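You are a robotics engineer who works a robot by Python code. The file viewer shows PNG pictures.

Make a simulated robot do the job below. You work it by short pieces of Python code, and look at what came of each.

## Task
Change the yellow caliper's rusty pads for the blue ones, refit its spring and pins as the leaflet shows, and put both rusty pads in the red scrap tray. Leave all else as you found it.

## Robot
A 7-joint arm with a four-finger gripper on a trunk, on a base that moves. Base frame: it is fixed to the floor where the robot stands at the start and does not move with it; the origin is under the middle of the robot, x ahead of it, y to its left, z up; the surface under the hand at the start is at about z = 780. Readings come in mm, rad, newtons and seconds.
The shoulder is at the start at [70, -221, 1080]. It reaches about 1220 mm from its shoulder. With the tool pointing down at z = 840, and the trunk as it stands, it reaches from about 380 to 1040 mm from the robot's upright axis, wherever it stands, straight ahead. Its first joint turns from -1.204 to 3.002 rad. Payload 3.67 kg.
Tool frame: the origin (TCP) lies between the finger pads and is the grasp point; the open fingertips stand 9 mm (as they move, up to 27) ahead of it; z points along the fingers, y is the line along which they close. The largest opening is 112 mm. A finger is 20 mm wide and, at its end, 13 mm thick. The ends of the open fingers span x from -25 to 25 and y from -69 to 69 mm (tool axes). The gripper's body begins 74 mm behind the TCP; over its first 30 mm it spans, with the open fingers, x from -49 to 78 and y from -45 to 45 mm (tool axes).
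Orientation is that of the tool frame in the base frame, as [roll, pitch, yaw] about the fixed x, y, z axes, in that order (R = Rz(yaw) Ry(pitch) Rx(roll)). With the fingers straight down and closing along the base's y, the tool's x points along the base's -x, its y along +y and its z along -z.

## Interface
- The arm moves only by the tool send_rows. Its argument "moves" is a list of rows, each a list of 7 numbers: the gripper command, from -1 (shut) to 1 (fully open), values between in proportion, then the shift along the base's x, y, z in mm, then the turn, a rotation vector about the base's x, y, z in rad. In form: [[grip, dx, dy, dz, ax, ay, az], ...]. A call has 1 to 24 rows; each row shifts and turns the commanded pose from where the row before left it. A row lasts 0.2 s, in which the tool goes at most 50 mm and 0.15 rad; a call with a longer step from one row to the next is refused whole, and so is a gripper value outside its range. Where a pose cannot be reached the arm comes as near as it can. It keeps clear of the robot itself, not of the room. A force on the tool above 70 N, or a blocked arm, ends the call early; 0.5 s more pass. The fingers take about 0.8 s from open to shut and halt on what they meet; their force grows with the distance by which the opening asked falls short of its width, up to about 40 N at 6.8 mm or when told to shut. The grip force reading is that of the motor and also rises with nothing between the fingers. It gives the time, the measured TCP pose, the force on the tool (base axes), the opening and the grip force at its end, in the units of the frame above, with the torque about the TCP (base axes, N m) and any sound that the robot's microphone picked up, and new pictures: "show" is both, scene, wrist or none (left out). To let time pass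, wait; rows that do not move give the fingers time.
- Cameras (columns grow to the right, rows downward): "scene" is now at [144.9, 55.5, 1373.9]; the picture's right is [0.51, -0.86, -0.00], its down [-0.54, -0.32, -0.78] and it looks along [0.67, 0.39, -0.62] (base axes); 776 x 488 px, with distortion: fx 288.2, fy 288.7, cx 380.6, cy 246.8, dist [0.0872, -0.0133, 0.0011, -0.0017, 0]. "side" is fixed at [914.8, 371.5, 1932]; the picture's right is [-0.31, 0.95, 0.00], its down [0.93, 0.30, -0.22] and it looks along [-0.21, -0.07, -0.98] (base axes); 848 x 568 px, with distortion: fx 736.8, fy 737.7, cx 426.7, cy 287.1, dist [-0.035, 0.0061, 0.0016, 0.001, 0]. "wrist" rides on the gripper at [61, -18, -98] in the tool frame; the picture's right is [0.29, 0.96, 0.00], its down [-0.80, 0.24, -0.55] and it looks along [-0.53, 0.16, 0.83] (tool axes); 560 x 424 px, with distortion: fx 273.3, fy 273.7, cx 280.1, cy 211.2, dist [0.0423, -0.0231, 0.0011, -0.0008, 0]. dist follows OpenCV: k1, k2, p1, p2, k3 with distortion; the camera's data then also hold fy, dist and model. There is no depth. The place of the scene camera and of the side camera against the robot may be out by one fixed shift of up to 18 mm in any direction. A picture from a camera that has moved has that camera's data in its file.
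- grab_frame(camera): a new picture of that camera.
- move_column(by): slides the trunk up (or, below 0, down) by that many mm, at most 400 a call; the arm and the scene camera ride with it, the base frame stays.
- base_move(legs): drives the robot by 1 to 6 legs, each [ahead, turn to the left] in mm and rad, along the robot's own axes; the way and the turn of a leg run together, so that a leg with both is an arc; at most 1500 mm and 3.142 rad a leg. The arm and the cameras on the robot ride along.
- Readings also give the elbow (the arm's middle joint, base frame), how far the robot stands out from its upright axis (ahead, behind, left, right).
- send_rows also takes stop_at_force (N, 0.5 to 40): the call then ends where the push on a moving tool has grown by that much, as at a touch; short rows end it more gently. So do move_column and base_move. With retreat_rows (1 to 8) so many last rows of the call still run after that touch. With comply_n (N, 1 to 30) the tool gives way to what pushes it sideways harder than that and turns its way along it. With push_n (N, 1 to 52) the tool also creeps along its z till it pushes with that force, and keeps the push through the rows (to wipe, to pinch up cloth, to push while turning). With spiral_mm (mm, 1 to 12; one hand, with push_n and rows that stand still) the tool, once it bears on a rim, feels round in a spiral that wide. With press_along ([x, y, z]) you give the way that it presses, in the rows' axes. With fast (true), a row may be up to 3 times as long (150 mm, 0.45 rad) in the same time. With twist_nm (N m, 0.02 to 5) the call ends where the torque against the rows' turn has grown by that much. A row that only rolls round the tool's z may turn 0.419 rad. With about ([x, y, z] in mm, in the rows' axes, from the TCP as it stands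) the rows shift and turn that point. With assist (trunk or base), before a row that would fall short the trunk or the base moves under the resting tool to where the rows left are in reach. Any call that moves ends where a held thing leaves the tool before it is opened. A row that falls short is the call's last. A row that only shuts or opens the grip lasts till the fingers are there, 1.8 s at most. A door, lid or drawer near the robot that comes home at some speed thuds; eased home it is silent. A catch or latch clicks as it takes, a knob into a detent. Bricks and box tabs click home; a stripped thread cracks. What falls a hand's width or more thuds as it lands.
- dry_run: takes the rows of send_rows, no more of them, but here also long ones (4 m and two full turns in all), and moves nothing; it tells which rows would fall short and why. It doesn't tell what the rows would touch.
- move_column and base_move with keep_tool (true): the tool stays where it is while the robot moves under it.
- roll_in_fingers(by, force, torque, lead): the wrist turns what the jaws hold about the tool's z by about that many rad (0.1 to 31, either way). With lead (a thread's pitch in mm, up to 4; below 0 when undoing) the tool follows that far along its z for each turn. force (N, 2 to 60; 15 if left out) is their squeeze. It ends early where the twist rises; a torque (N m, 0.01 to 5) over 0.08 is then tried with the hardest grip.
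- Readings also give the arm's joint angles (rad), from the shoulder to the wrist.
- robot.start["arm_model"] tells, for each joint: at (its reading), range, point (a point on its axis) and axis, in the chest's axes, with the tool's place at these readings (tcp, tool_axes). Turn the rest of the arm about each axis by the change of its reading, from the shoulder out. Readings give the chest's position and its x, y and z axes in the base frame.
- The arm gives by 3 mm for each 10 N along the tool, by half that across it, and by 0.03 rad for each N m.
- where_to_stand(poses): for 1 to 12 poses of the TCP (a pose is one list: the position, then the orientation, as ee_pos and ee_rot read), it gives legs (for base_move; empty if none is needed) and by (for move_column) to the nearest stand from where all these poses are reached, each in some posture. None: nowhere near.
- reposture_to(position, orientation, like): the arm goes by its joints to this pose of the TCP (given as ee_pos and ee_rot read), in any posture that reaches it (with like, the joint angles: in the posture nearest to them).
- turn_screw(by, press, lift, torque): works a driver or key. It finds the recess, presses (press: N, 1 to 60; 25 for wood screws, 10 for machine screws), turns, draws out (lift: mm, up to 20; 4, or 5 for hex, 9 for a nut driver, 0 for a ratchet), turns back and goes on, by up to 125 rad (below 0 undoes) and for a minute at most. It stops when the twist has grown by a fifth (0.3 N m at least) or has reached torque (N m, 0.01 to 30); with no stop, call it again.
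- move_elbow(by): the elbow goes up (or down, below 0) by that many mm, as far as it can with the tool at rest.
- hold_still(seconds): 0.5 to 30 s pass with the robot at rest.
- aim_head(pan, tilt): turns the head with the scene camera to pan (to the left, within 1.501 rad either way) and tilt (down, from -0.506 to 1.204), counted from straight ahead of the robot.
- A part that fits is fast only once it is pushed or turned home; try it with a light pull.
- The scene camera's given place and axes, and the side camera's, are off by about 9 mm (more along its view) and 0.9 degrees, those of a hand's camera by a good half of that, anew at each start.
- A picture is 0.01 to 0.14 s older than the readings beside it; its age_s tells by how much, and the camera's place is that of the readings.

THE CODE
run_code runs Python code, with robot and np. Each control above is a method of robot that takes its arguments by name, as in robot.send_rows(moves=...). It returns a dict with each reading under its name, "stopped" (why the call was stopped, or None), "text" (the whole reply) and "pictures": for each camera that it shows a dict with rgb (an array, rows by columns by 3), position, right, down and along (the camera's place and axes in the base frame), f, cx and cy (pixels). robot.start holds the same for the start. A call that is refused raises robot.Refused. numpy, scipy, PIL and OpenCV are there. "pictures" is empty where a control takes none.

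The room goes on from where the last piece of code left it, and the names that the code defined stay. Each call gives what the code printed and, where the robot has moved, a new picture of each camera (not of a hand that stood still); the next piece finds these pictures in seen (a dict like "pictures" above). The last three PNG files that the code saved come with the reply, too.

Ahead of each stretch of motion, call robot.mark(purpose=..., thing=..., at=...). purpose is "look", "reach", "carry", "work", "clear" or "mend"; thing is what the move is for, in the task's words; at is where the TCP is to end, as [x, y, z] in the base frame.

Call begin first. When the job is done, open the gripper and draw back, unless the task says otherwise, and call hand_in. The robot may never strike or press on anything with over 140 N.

Request:
begin()

```text
The code runs in /workdir/runs/start0.
clock: 0.0
ee_pos: [604.7, 34.1, 1202.0]
ee_rot: [3.142, -0.001, 3.141]
ft_force: [-0.1, 0.0, 0.0]
wrist_torque: [0.03, 0.0, -0.03]
width: 111.9
finger_force: 0.1
joint angles: [2.943, -0.04, 0.48, 1.787, -0.063, -1.161, 0.503]
elbow: [202.7, -185.6, 1581.4]
trunk travel left (down, up): [-528.0, 312.0]
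robot x, y, heading: [-3.0, -0.9, 0.001]
stands out: [668.0, 280.0, 300.0, 300.0]
chest position: [0.5, -0.3, 1079.1]
chest axes: [[1.0, 0.0, -0.0001], [0.0, 1.0, 0.0001], [0.0001, -0.0001, 1.0]]
head pan, tilt: [0.531, 0.674]
at 0 s; pictures: scene, wrist, side
```

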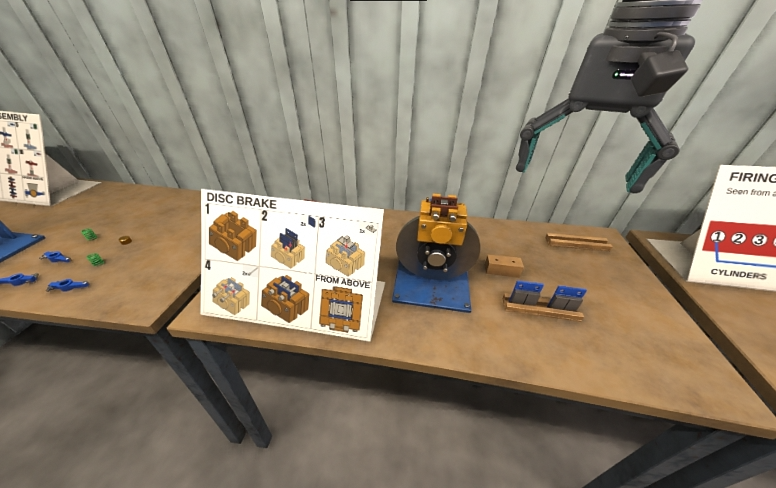

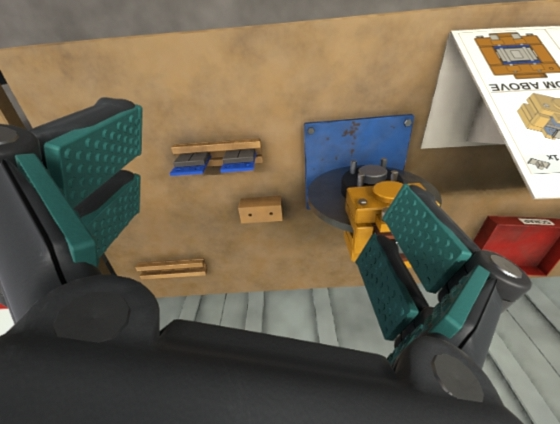

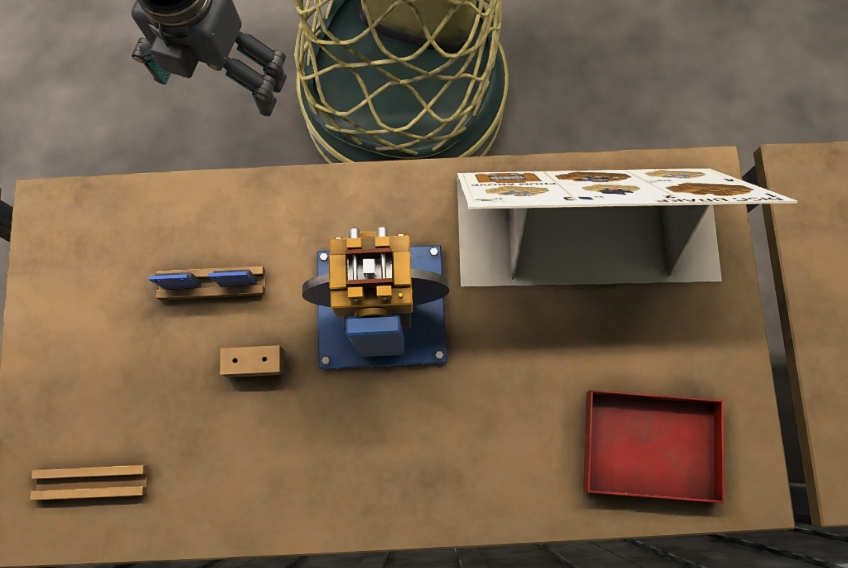

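```python
from PIL import Image
import cv2, json
S=robot.start
print(S.keys())
print(S['text'])
print(S['arm_model'])
for k,p in S['pictures'].items():
    print(k,{a:(b if a!='rgb' else b.shape) for a,b in p.items()})
def crop(p,box,s,name):
    im=Image.fromarray(p['rgb'] if isinstance(p,dict) else p).crop(box)
    im=im.resize((int(im.width*s),int(im.height*s)),Image.LANCZOS); im.save(name)
P0=S['pictures']
crop(P0['scene'],(190,180,400,350),6,'a.png')
crop(P0['scene'],(380,180,620,330),5,'b.png')
crop(P0['side'],(290,210,460,380),6,'c.png')
```

```text
dict_keys(['stopped', 'text', 'clock', 'ee_pos', 'ee_rot', 'ft_force', 'wrist_torque', 'width', 'finger_force', 'joint angles', 'elbow', 'trunk travel left (down, up)', 'robot x, y, heading', 'stands out', 'chest position', 'chest axes', 'head pan, tilt', 'pictures', 'arm_model'])
clock: 0.0
ee_pos: [604.7, 34.1, 1202.0]
ee_rot: [3.142, -0.001, 3.141]
ft_force: [-0.1, 0.0, 0.0]
wrist_torque: [0.03, 0.0, -0.03]
width: 111.9
finger_force: 0.1
joint angles: [2.943, -0.04, 0.48, 1.787, -0.063, -1.161, 0.503]
elbow: [202.7, -185.6, 1581.4]
trunk travel left (down, up): [-528.0, 312.0]
robot x, y, heading: [-3.0, -0.9, 0.001]
stands out: [668.0, 280.0, 300.0, 300.0]
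chest position: [0.5, -0.3, 1079.1]
chest axes: [[1.0, 0.0, -0.0001], [0.0, 1.0, 0.0001], [0.0001, -0.0001, 1.0]]
head pan, tilt: [0.531, 0.674]
{'at': [2.94175, -0.03979, 0.48031, 1.78652, -0.06231, -1.16012, 0.50353], 'range': [[-1.15192, 2.96706], [-0.40143, 2.56563], [-2.56563, 2.56563], [0.03491, 2.51327], [-2.86234, 2.86234], [-2.00713, 2.00713], [-3.00197, 3.00197]], 'point': [[69.9, -136.1, 0.1], [69.9, -221.4, 0.1], [100.9, -215.2, 152.8], [204.7, -183.8, 502.2], [341.9, -110.8, 474.4], [604.0, 33.6, 344.1], [604.0, 33.6, 289.1]], 'axis': [[0.0, -1.0, 0.0001], [0.9801, 0.0, -0.1984], [0.1982, 0.0399, 0.9793], [-0.4598, 0.8862, 0.057], [0.8031, 0.4424, -0.3991], [0.4825, -0.8759, 0.0001], [0.0001, -0.0001, -1.0]], 'slides': [False, False, False, False, False, False, False], 'tcp': [604.0, 33.6, 122.6], 'tool_axes': [[-1.0, -0.0001, -0.0001], [-0.0001, 1.0, -0.0001], [0.0001, -0.0001, -1.0]]}
scene {'position': array([ 144.9,   55.5, 1373.9]), 'right': array([ 5.055e-01, -8.628e-01, -1.000e-04]), 'down': array([-0.5388, -0.3156, -0.7811]), 'along': array([ 0.6739,  0.3949, -0.6244]), 'f': 288.2, 'cx': 380.6, 'cy': 246.8, 'fy': 288.7, 'dist': array([ 0.0872, -0.0133,  0.0011, -0.0017,  0.    ]), 'model': 'radial', 'age_s': 0.033, 'rgb': (488, 776, 3)}
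wrist {'position': array([ 542.7,   16.2, 1299.6]), 'right': array([-2.897e-01,  9.572e-01,  6.000e-04]), 'down': array([0.7962, 0.2406, 0.5552]), 'along': array([ 0.5313,  0.1613, -0.8317]), 'f': 273.3, 'cx': 280.1, 'cy': 211.2, 'fy': 273.7, 'dist': array([ 0.0423, -0.0231,  0.0011, -0.0008,  0.    ]), 'model': 'radial', 'age_s': 0.019, 'rgb': (424, 560, 3)}
side {'position': array([ 914.8,  371.5, 1932. ]), 'right': array([-0.3116,  0.9502,  0.    ]), 'down': array([ 0.9275,  0.3042, -0.2172]), 'along': array([-0.2064, -0.0677, -0.9761]), 'f': 736.8, 'cx': 426.7, 'cy': 287.1, 'fy': 737.7, 'dist': array([-0.035 ,  0.0061,  0.0016,  0.001 ,  0.    ]), 'model': 'radial', 'age_s': 0.048, 'rgb': (568, 848, 3)}
at 0 s; pictures: a.png, b.png, c.png
```

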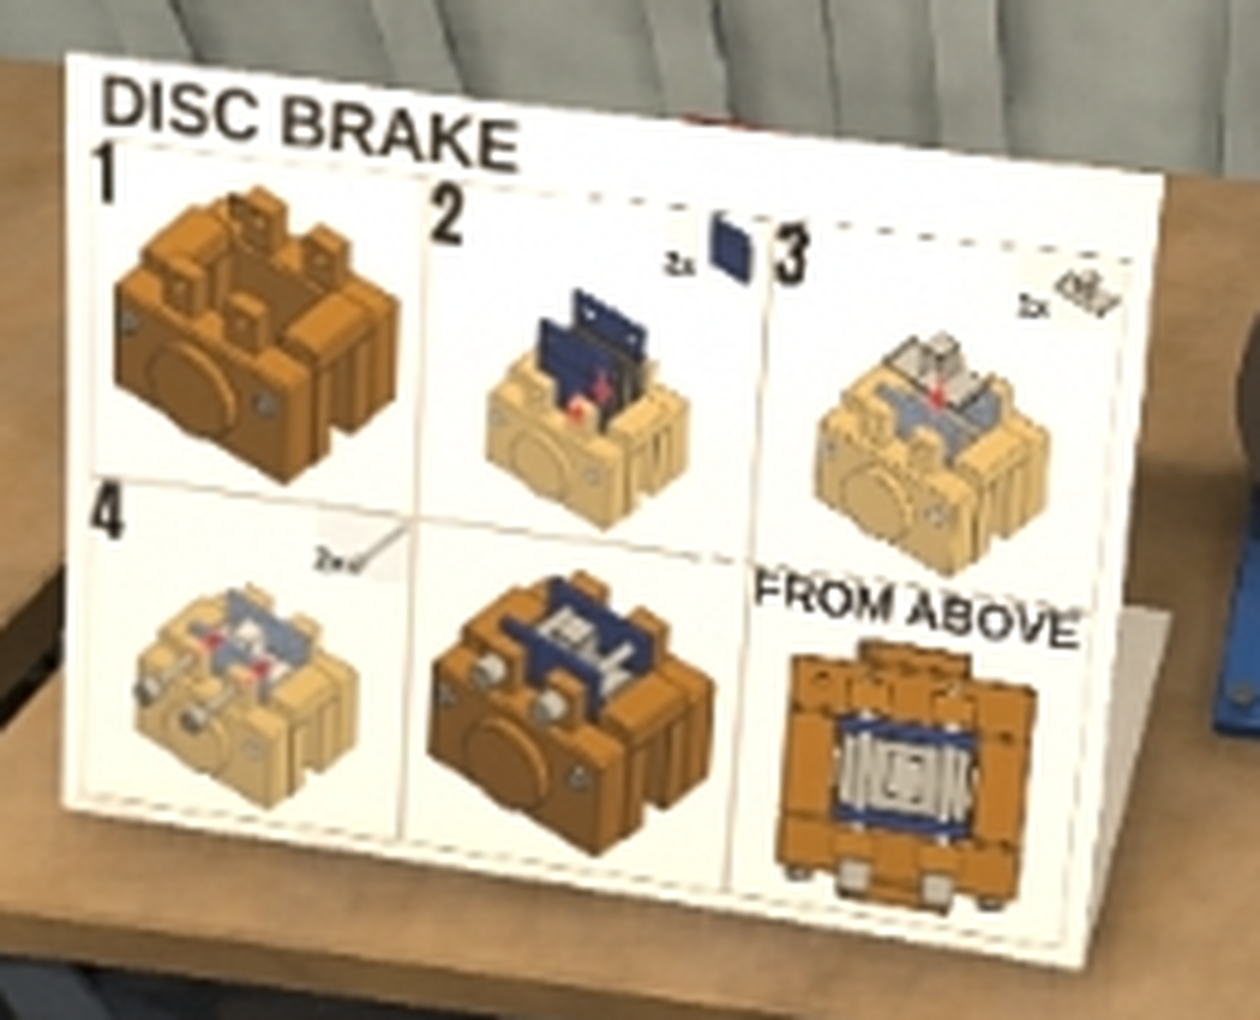

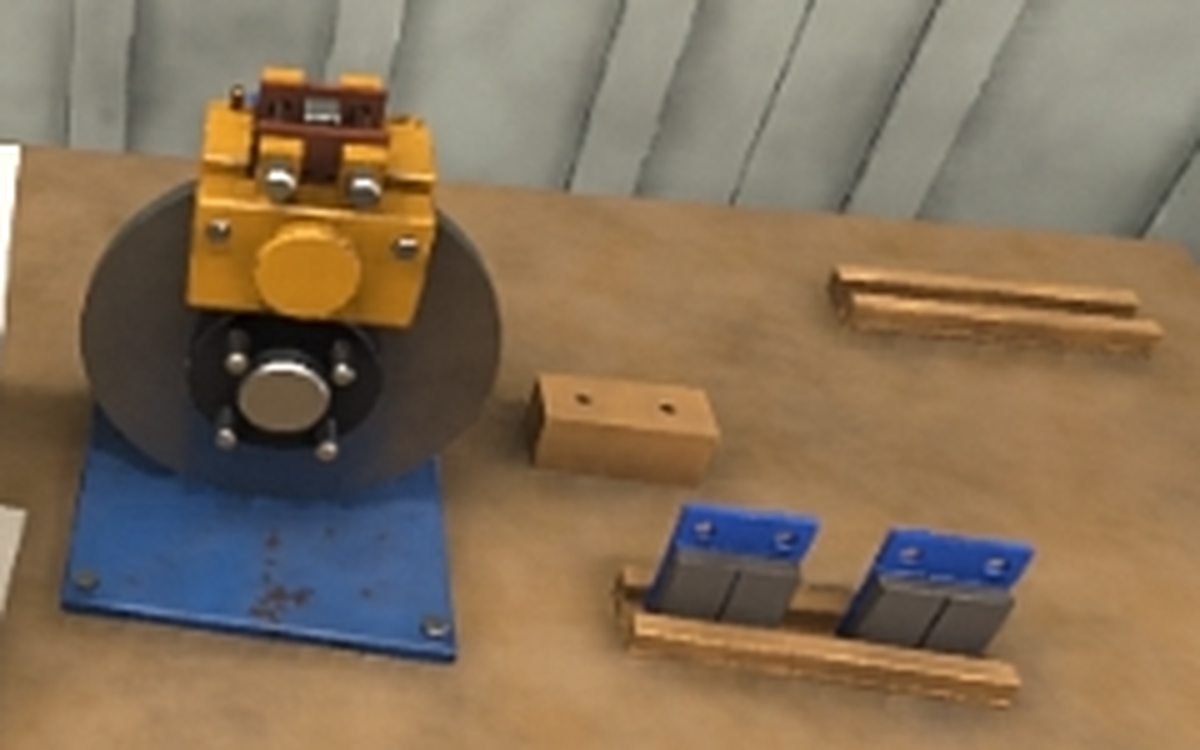

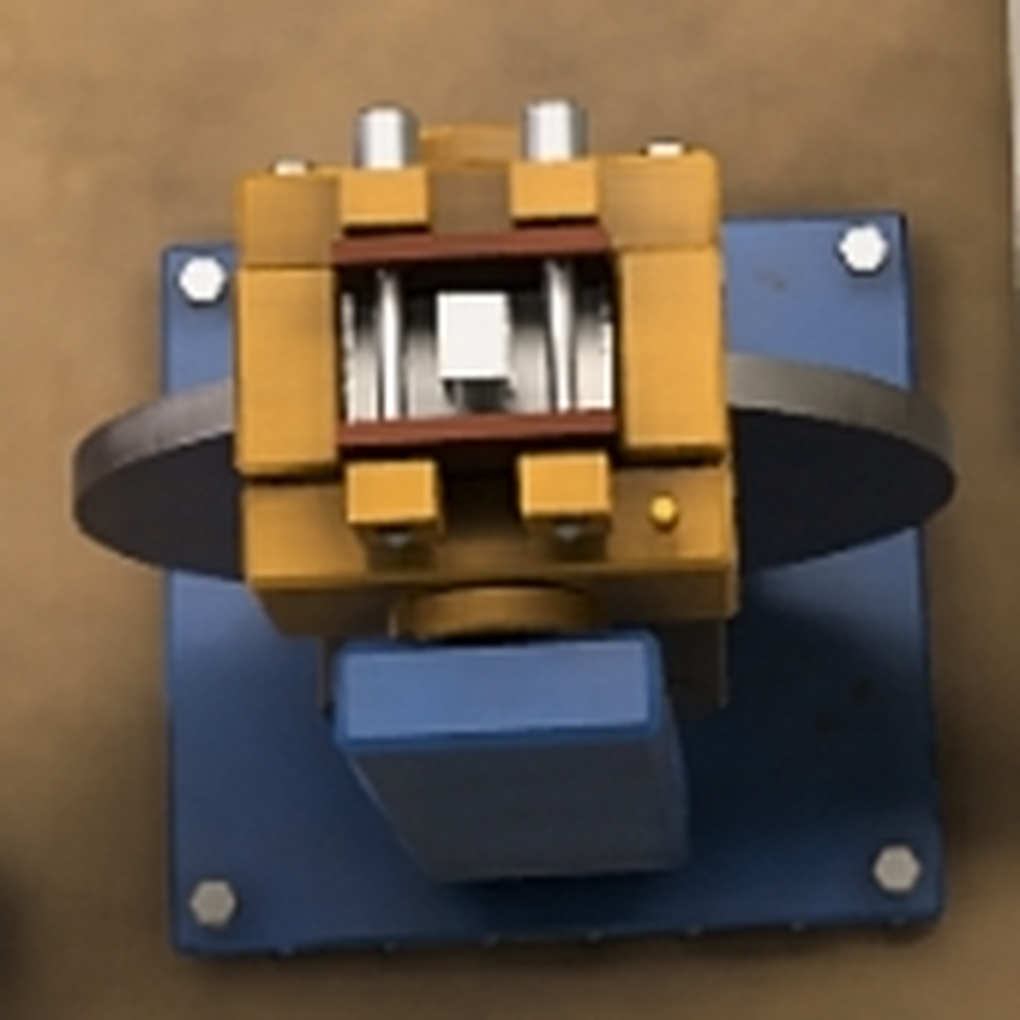

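```python
from scipy.spatial.transform import Rotation as Rot
from scipy.optimize import least_squares
np.set_printoptions(precision=3,suppress=True)
def K(p): return np.array([[p['f'],0,p['cx']],[0,p.get('fy',p['f']),p['cy']],[0,0,1.]])
def Rc(p):
    R=np.array([p['right'],p['down'],p['along']],float)
    u,s,vt=np.linalg.svd(R); return u@vt
def ray(p,uv):
    x=cv2.undistortPointsIter(np.array([[uv]],float),K(p),np.array(p['dist'],float),None,None,(3,50,1e-9))[0,0]
    d=Rc(p).T@np.array([x[0],x[1],1]); return np.array(p['position'],float),d/np.linalg.norm(d)
def proj(p,X):
    X=np.atleast_2d(np.array(X,float)); Xc=(X-p['position'])@Rc(p).T
    uv,_=cv2.projectPoints(Xc,np.zeros(3),np.zeros(3),K(p),np.array(p['dist'],float)); return uv[:,0]
def onz(p,uv,z):
    o,d=ray(p,uv); return o+d*(z-o[2])/d[2]
def tri(obs):
    A=np.zeros((3,3));b=np.zeros(3)
    for p,uv in obs:
        o,d=ray(p,uv);M=np.eye(3)-np.outer(d,d);A+=M;b+=M@o
    X=np.linalg.solve(A,b)
    return X,[np.round(proj(p,X)[0]-uv,1) for p,uv in obs]
def avg(cam,n=8):
    fs=[robot.grab_frame(camera=cam)['pictures'][cam] for i in range(n)]
    p=dict(fs[-1]); p['rgb']=np.clip(np.mean([f['rgb'].astype(float) for f in fs],0)+.5,0,255).astype(np.uint8); return p
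from PIL import ImageDraw
def zoom(p,box,s,name,step=10,pts=None,gam=1.0,lines=None):
    a=p['rgb']
    if gam!=1: a=(255*(a/255.)**gam).astype(np.uint8)
    im=Image.fromarray(a).crop(box); im=im.resize((int(im.width*s),int(im.height*s)),Image.BICUBIC)
    d=ImageDraw.Draw(im)
    f=lambda u,v:((u-box[0]+.5)*s,(v-box[1]+.5)*s)
    for u in range(-(-box[0]//step)*step,box[2],step):
        x=f(u,0)[0]; d.line([(x,0),(x,8)],fill='lime'); d.text((x+2,8),str(u),fill='lime')
    for v in range(-(-box[1]//step)*step,box[3],step):
        y=f(0,v)[1]; d.line([(0,y),(8,y)],fill='lime'); d.text((10,y-5),str(v),fill='lime')
    if pts is not None:
        for u,v in pts:
            x,y=f(u,v); d.line([(x-4,y),(x+4,y)],fill='magenta'); d.line([(x,y-4),(x,y+4)],fill='magenta')
    if lines is not None:
        for L in lines: d.line([f(u,v) for u,v in L],fill='cyan')
    im.save(name)
def unz(box,s,x,y): return np.array([x/s+box[0]-.5,y/s+box[1]-.5])
sc0=avg('scene'); sd0=avg('side'); wr0=avg('wrist')
print(np.abs(sc0['rgb'].astype(float)-P0['scene']['rgb']).mean())
zoom(sc0,(385,185,495,320),8,'a.png')
zoom(sd0,(295,215,455,380),7,'b.png')
zoom(wr0,(295,105,455,270),7,'c.png')
```

```text
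0.609757900963326
at 0 s; pictures: a.png, b.png, c.png
```

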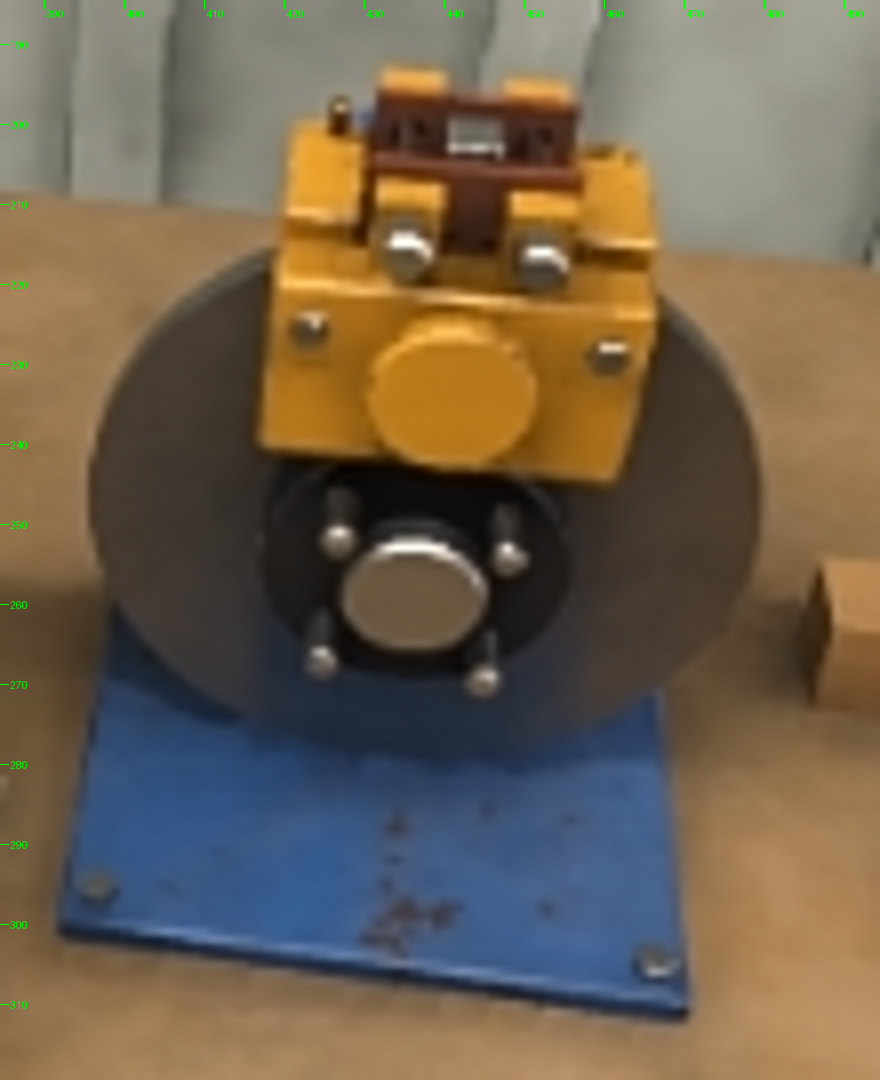

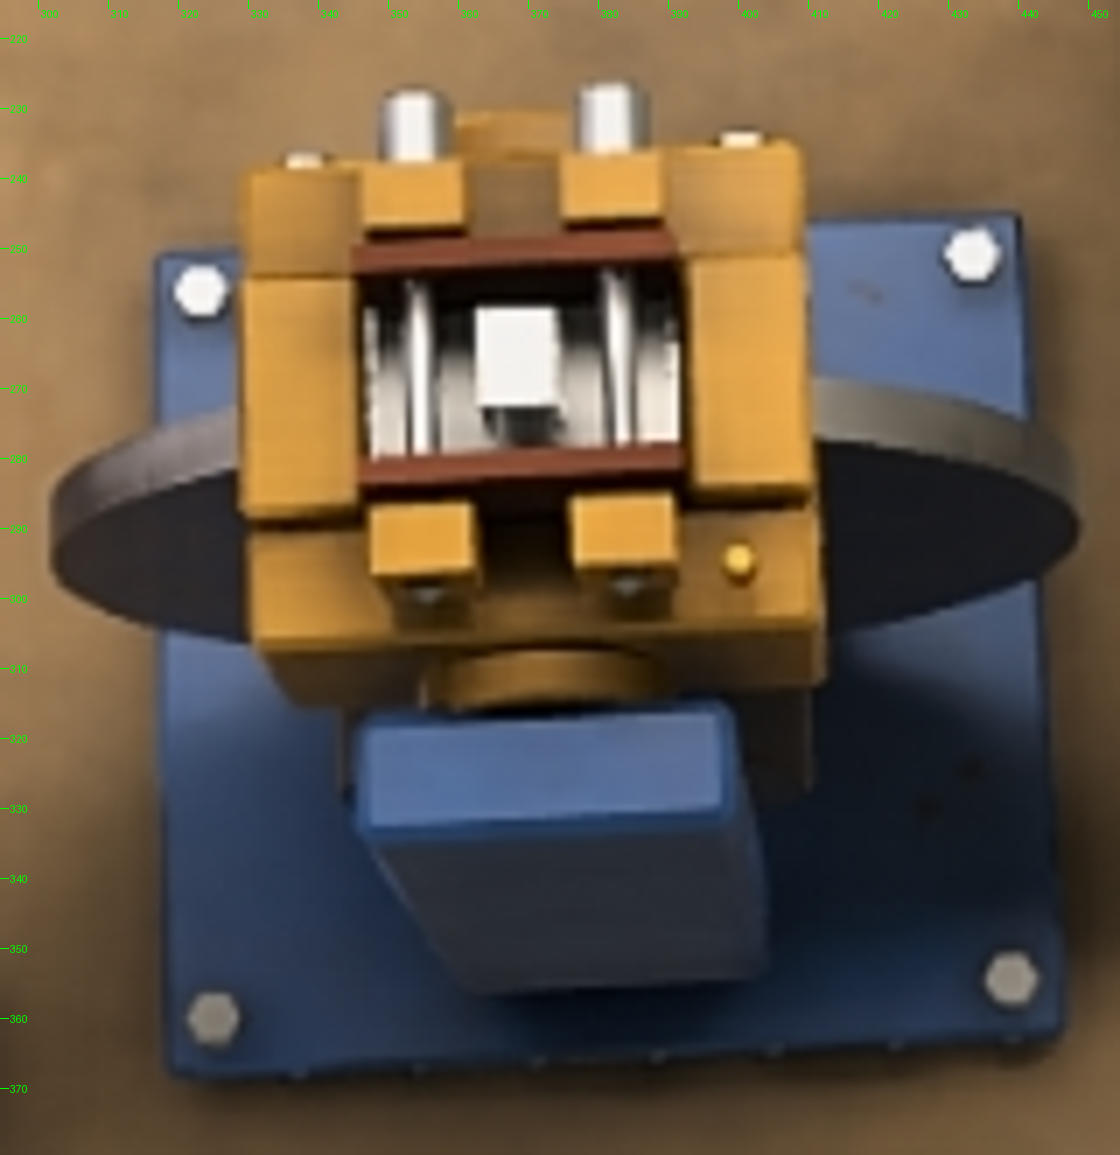

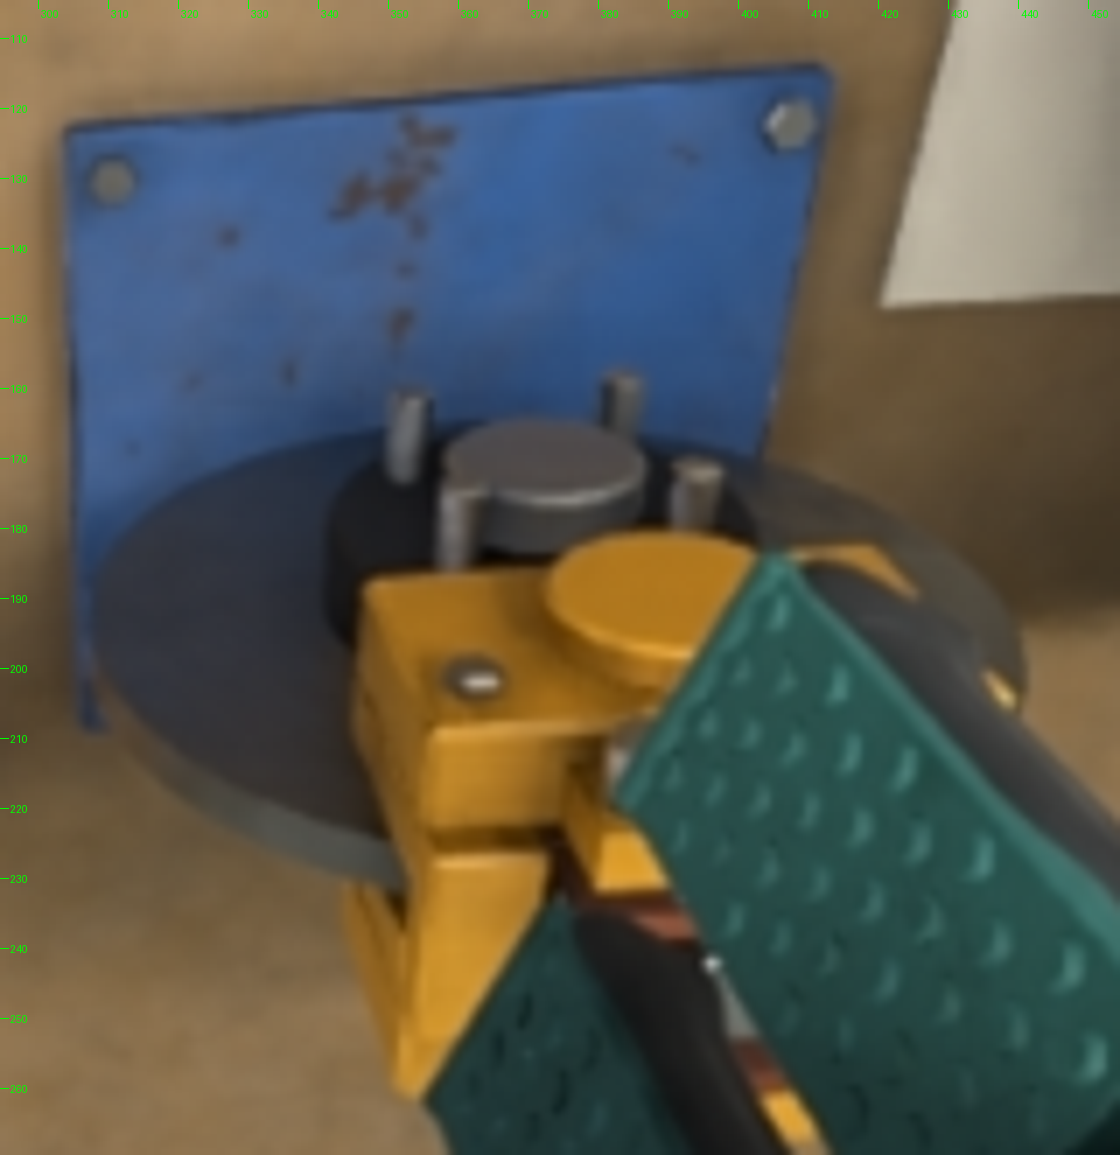

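```python
zoom(sc0,(475,222,625,330),8,'a.png')
zoom(sd0,(135,255,305,395),7,'b.png')
zoom(wr0,(125,130,295,290),7,'c.png')
```

```text
at 0 s; pictures: a.png, b.png, c.png
```

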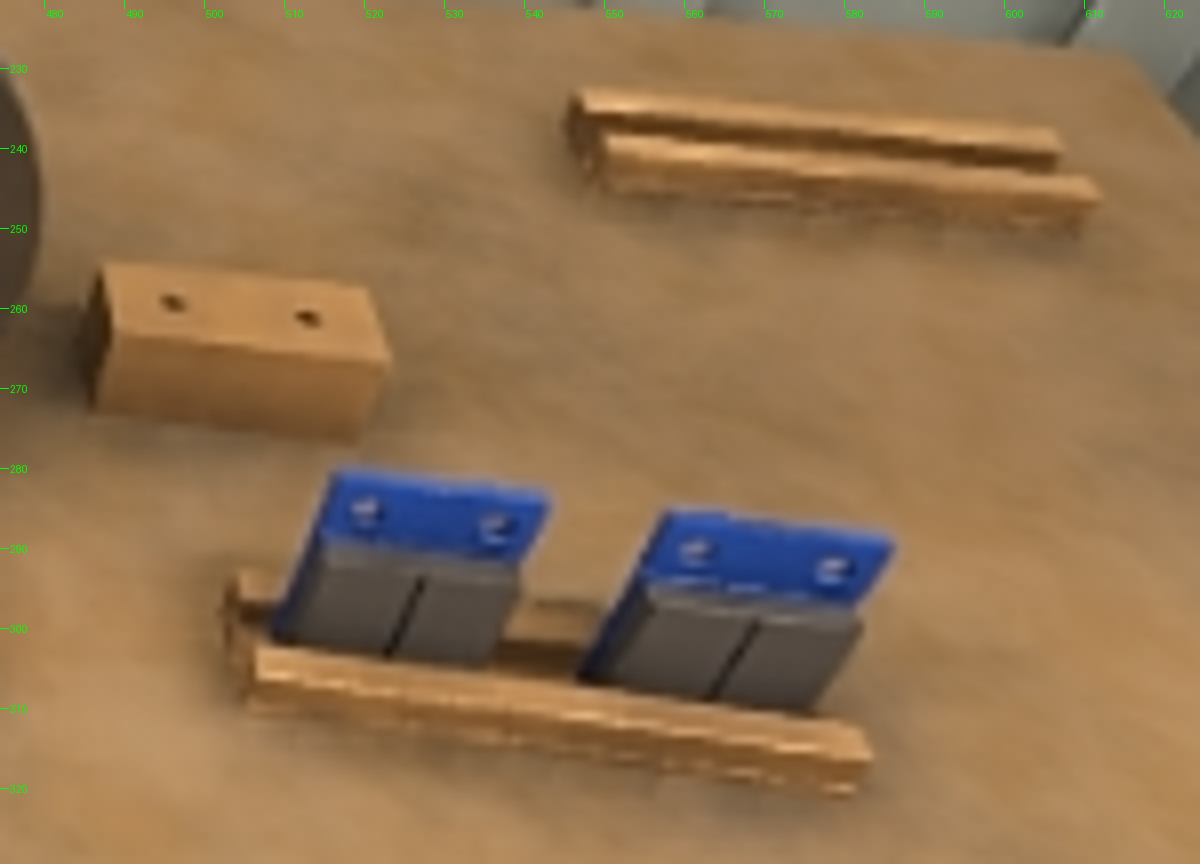

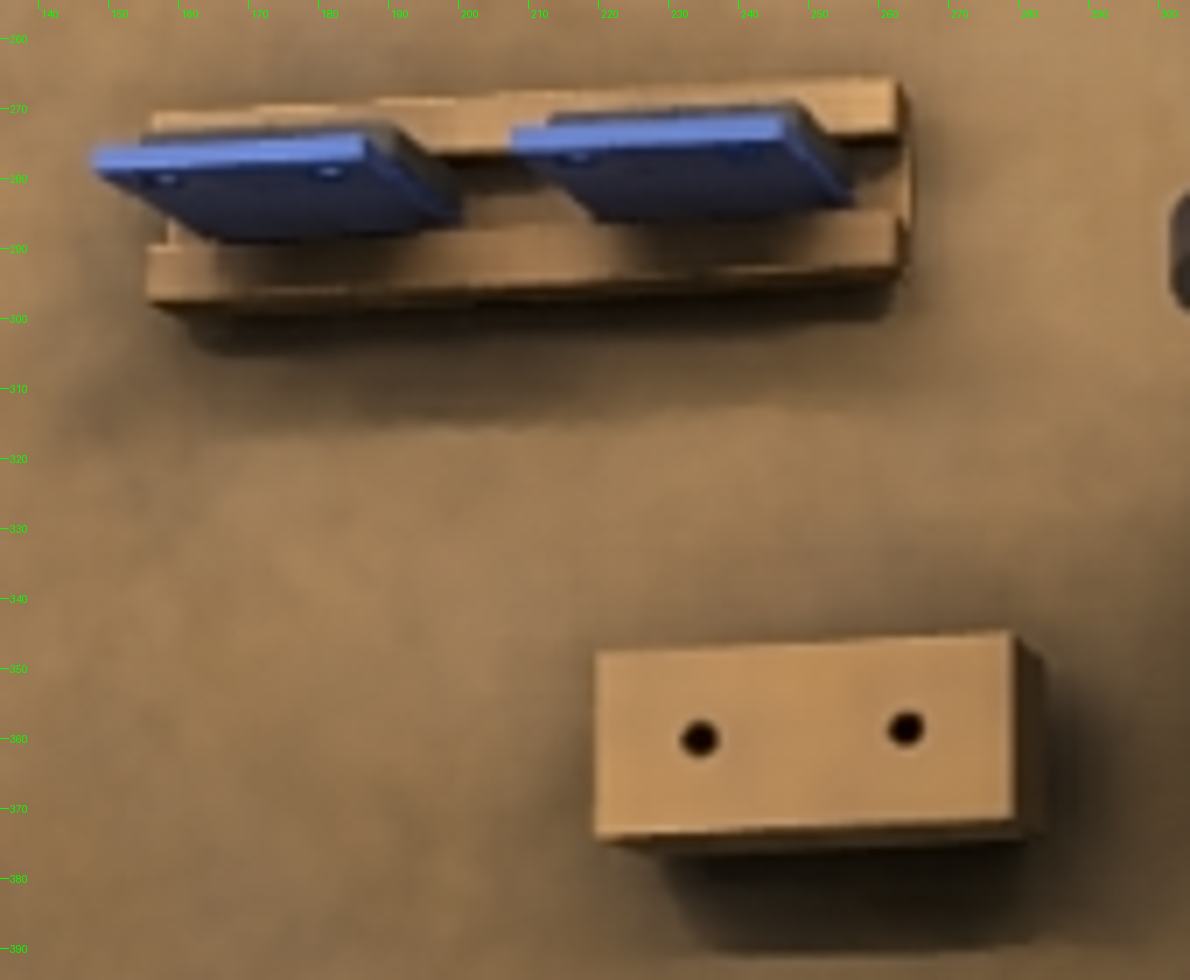

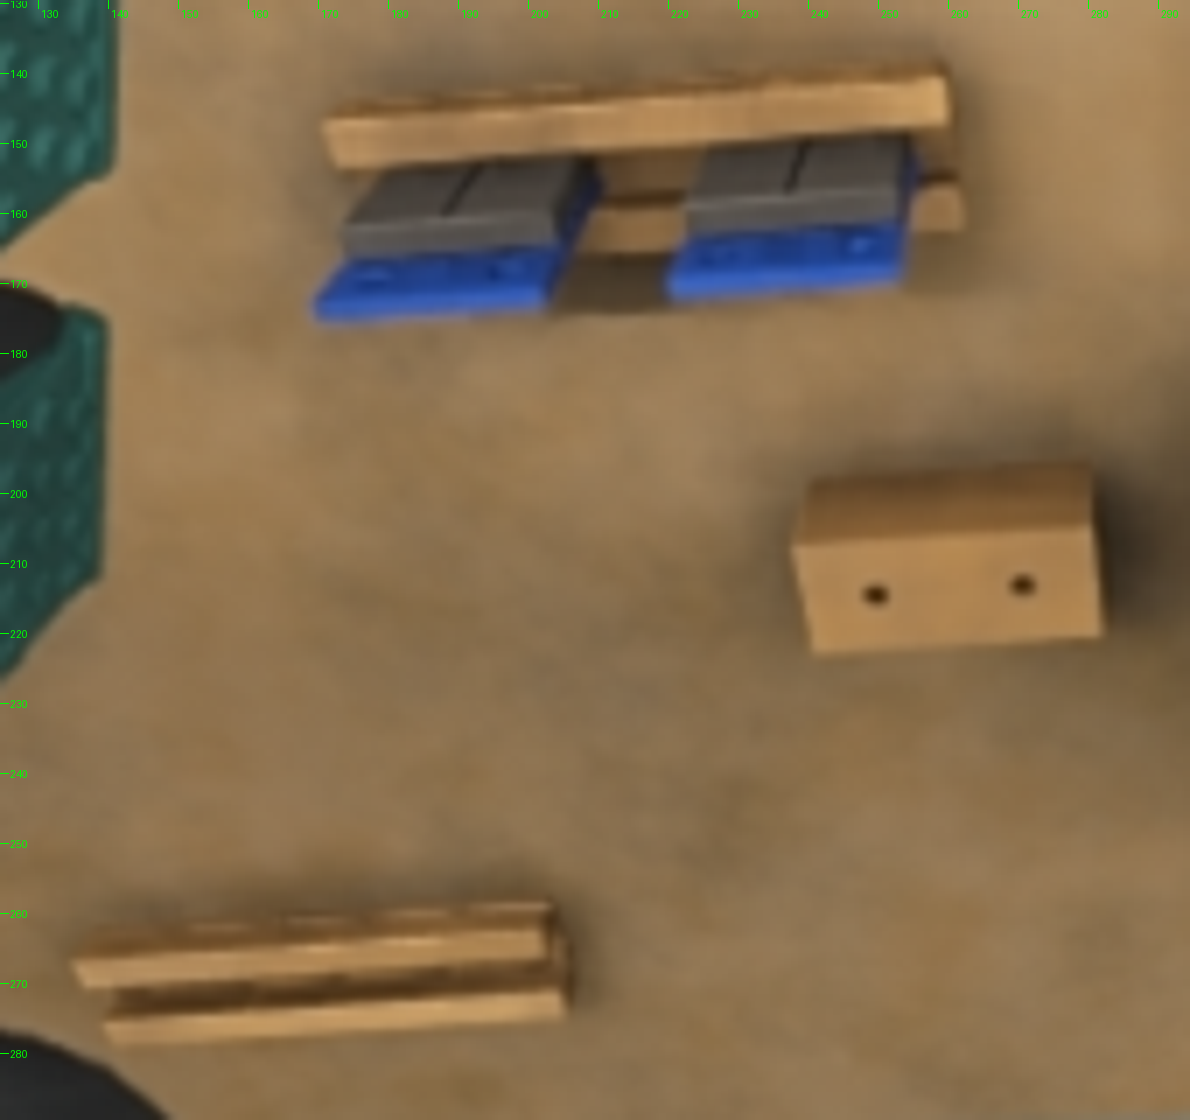

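```python
A1=lambda x,y:unz((385,185),8,x,y); B1=lambda x,y:unz((295,215),7,x,y); C1=lambda x,y:unz((295,105),7,x,y)
A2=lambda x,y:unz((475,222),8,x,y); B2=lambda x,y:unz((135,255),7,x,y); C2=lambda x,y:unz((125,130),7,x,y)
views={'sc0':(sc0,'scene'),'sd0':(sd0,'side'),'wr0':(wr0,'wrist')}
OBS={}
def add(n,**kw):
    OBS.setdefault(n,{}).update({k:np.array(v,float) for k,v in kw.items()})
add('boltFL',sc0=A1(97,886),sd0=B1(972,254),wr0=C1(790,124))
add('boltFR',sc0=A1(657,961),sd0=B1(200,291),wr0=C1(112,182))
add('calFTR',sc0=A1(655,318),sd0=B1(243,170),wr0=C1(430,735))
add('nip',sc0=A1(340,103),sd0=B1(738,560))
add('lugFL',sc0=A1(410,195),sd0=B1(611,186))
add('lugFR',sc0=A1(544,206),sd0=B1(413,196))
add('lugBL',sc0=A1(413,79),sd0=B1(623,530))
add('lugBR',sc0=A1(538,89),sd0=B1(422,539))
for n,a,b,c in [('holeL',(173,301),(906,728),(1022,585)),('holeR',(308,318),(700,738),(876,595)),('blkFL',(112,331),(1013,632),(1093,526)),('blkFR',(392,362),(596,652),(793,546)),('blkBL',(103,261),(1014,817),(1104,635)),('blkBR',(365,288),(595,836),(813,654)),('padLl',(333,474),(783,126),(903,274)),('padLr',(551,497),(511,140),(667,290)),('padRl',(667,513),(363,146),(548,297)),('padRr',(896,541),(91,159),(312,312)),('rackFL',(256,668),(896,79),(946,75)),('rackFR',(874,756),(152,114),(322,120))]:
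    add(n,sc0=A2(*a),sd0=B2(*b),wr0=C2(*c))
CAL={'scene':np.zeros(6),'side':np.zeros(6),'wrist':np.zeros(6)}
def corr(p,c):
    if isinstance(c,str): c=CAL[c]
    R=Rc(p); q=dict(p); q['position']=np.array(p['position'])+R.T@c[:3]
    R2=Rot.from_rotvec(c[3:]).as_matrix()@R
    q['right'],q['down'],q['along']=R2; return q
def bundle(extra=None,sig=0.5,verbose=True):
    names=[n for n in OBS if len(OBS[n])>=2]; cams=list(CAL)
    X0=[tri([(corr(*views[v]),uv) for v,uv in OBS[n].items()])[0] for n in names]
    x0=np.concatenate([CAL[c] for c in cams]+X0); nc=6*len(cams)
    byv={v:[(i,OBS[n][v]) for i,n in enumerate(names) if v in OBS[n]] for v in views}
    def f(x):
        C={c:x[6*i:6*i+6] for i,c in enumerate(cams)}; X=x[nc:].reshape(-1,3); r=[]
        for c in cams:
            k=0.55 if c=='wrist' else 1
            r+= [C[c][:3]/(3 if c=='wrist' else 9),C[c][3:]/(0.009*k)]
        for v,L in byv.items():
            if not L: continue
            q=corr(views[v][0],C[views[v][1]])
            r.append(((proj(q,X[[i for i,_ in L]])-np.array([u for _,u in L]))/sig).ravel())
        if extra: r.append(np.array(extra(dict(zip(names,X)),C)))
        return np.concatenate(r)
    s=least_squares(f,x0,x_scale='jac',loss='soft_l1',f_scale=2)
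    for i,c in enumerate(cams): CAL[c]=s.x[6*i:6*i+6]
    X=dict(zip(names,s.x[nc:].reshape(-1,3)))
    if verbose:
        for c in cams: print(c,CAL[c][:3],CAL[c][3:]*1000)
        for n in names: print(n,X[n].round(1),{v:tuple(np.round(proj(corr(*views[v]),X[n])[0]-uv,1).tolist()) for v,uv in OBS[n].items()})
    return X
X=bundle()
for a,b in [('boltFL','boltFR'),('lugFL','lugFR'),('lugBL','lugBR'),('lugBL','lugFL'),('lugBR','lugFR'),('holeL','holeR'),('padLl','padLr'),('padRl','padRr'),('padLl','padRr'),('rackFL','rackFR')]:
    d=X[a]-X[b]; print(a,b,np.linalg.norm(d).round(1),np.degrees(np.arctan2(d[1],d[0])).round(2))
zoom(sc0,(500,0,720,210),5,'a.png')
zoom(sd0,(100,0,300,130),6,'b.png')
zoom(wr0,(0,0,560,424),2.2,'c.png',step=50)
```

```text
scene [-3.901  3.178  9.206] [ 0.541 -2.227  4.767]
side [-1.197  2.393 -0.697] [-2.682  0.202  2.862]
wrist [-0.402 -0.091 -1.066] [ 0.299 -1.262 -1.051]
boltFL [613.3 282.1 791.1] {'sc0': (0.3, 0.3), 'sd0': (-0.0, 0.0), 'wr0': (0.3, 0.1)}
boltFR [677.4 116.9 791.8] {'sc0': (-0.2, -0.1), 'sd0': (-0.1, 0.0), 'wr0': (-0.0, -0.1)}
calFTR [ 698.4  164.9 1008. ] {'sc0': (0.1, -0.1), 'sd0': (0.0, 0.0), 'wr0': (-0.0, -0.1)}
nip [ 742.3  278.  1021.3] {'sc0': (0.2, 0.0), 'sd0': (0.1, -0.0)}
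lugFL [ 685.9  234.6 1031.9] {'sc0': (-0.1, -0.0), 'sd0': (-0.1, 0.0)}
lugFR [ 699.   201.  1031.9] {'sc0': (-0.2, -0.0), 'sd0': (-0.1, -0.0)}
lugBL [ 745.9  257.9 1033.2] {'sc0': (0.0, 0.0), 'sd0': (0.0, -0.0)}
lugBR [ 758.7  224.2 1033.2] {'sc0': (-0.1, -0.0), 'sd0': (-0.0, -0.0)}
holeL [862.1  92.3 816.2] {'sc0': (0.3, 0.1), 'sd0': (0.1, 0.0), 'wr0': (0.1, 0.1)}
holeR [878.4  50.3 815.8] {'sc0': (0.2, -0.1), 'sd0': (0.1, 0.0), 'wr0': (0.1, -0.1)}
blkFL [835.2 106.9 816.1] {'sc0': (0.2, 0.0), 'sd0': (0.0, 0.0), 'wr0': (0.2, -0.0)}
blkFR [868.1  21.8 816.4] {'sc0': (0.0, -0.1), 'sd0': (0.1, 0.0), 'wr0': (-0.1, -0.0)}
blkBL [872.8 121.2 815.8] {'sc0': (-0.4, -0.2), 'sd0': (-0.1, -0.0), 'wr0': (-0.2, -0.1)}
blkBR [905.5  36.5 816.2] {'sc0': (0.2, -0.1), 'sd0': (0.1, 0.1), 'wr0': (0.0, -0.1)}
padLl [751.6  31.  858.3] {'sc0': (0.1, -0.2), 'sd0': (0.1, 0.1), 'wr0': (-0.1, -0.2)}
padLr [773.  -24.3 858.7] {'sc0': (-0.3, -0.0), 'sd0': (-0.3, -0.0), 'wr0': (0.2, -0.1)}
padRl [784.1 -53.6 858.5] {'sc0': (-0.2, -0.1), 'sd0': (0.2, 0.0), 'wr0': (-0.4, -0.1)}
padRr [ 805.3 -109.1  858.4] {'sc0': (-0.2, -0.1), 'sd0': (-0.1, -0.0), 'wr0': (-0.1, -0.1)}
rackFL [723.   31.1 794.9] {'sc0': (0.0, 0.5), 'sd0': (0.0, -0.2), 'wr0': (0.0, 0.6)}
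rackFR [ 784.3 -128.2  794.9] {'sc0': (0.0, 0.3), 'sd0': (-0.0, -0.1), 'wr0': (0.1, 0.4)}
boltFL boltFR 177.2 111.2
lugFL lugFR 36.0 111.28
lugBL lugBR 36.0 110.9
lugBL lugFL 64.3 21.18
lugBR lugFR 64.1 21.21
holeL holeR 45.1 111.16
padLl padLr 59.3 111.17
padRl padRr 59.4 110.94
padLl padRr 150.0 110.99
rackFL rackFR 170.7 111.05
at 0 s; pictures: a.png, b.png, c.png
```

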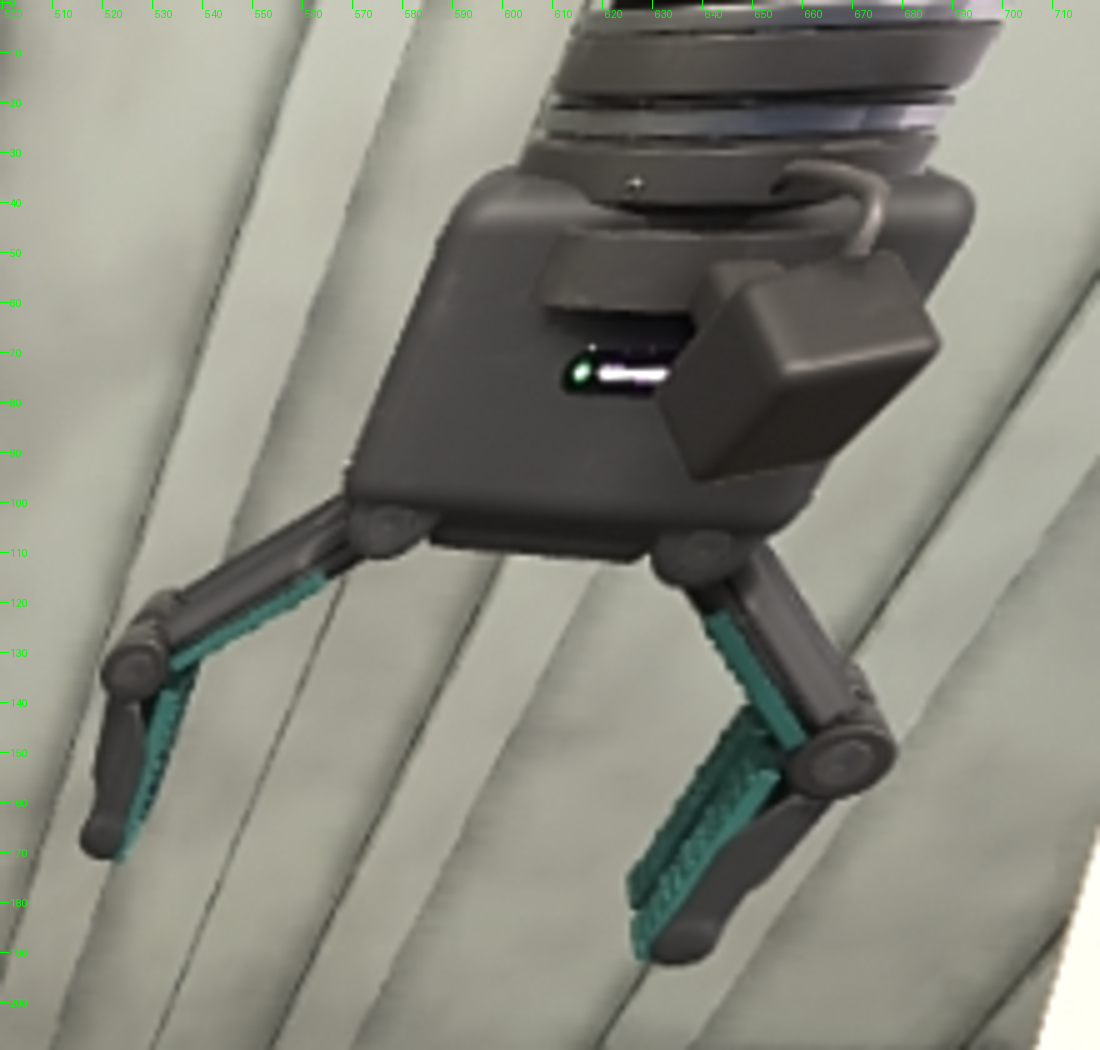

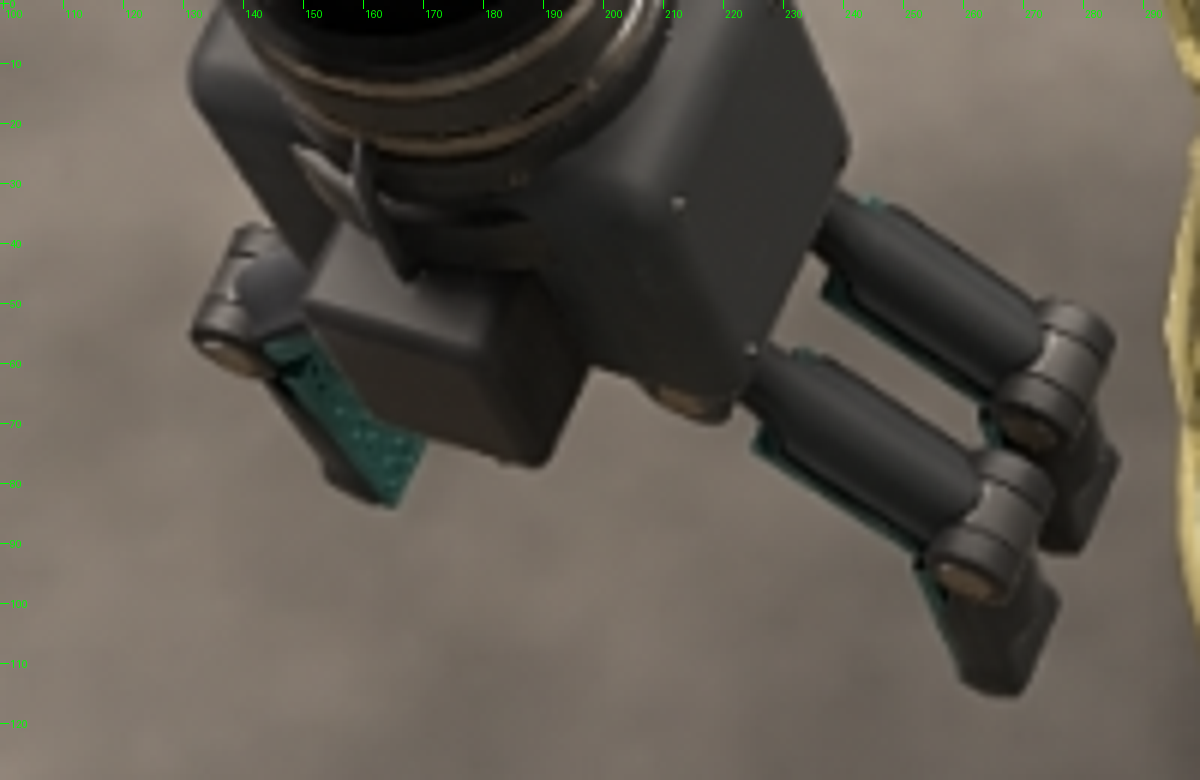

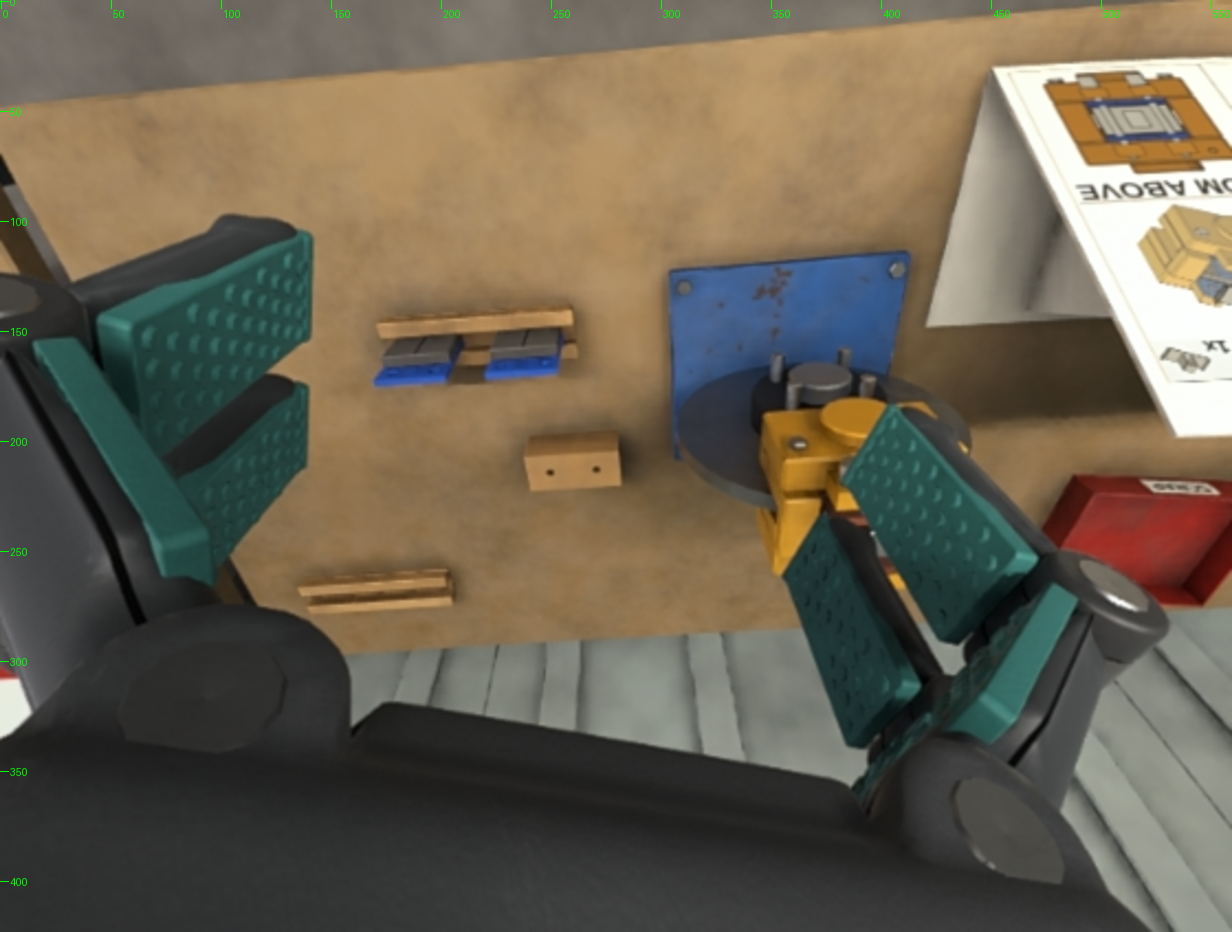

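```python
zoom(wr0,(30,85,170,285),6,'a.png')
zoom(wr0,(345,170,495,355),6,'b.png')
zoom(sc0,(412,186,474,236),18,'c.png',step=5,gam=0.7)
```

```text
at 0 s; pictures: a.png, b.png, c.png
```

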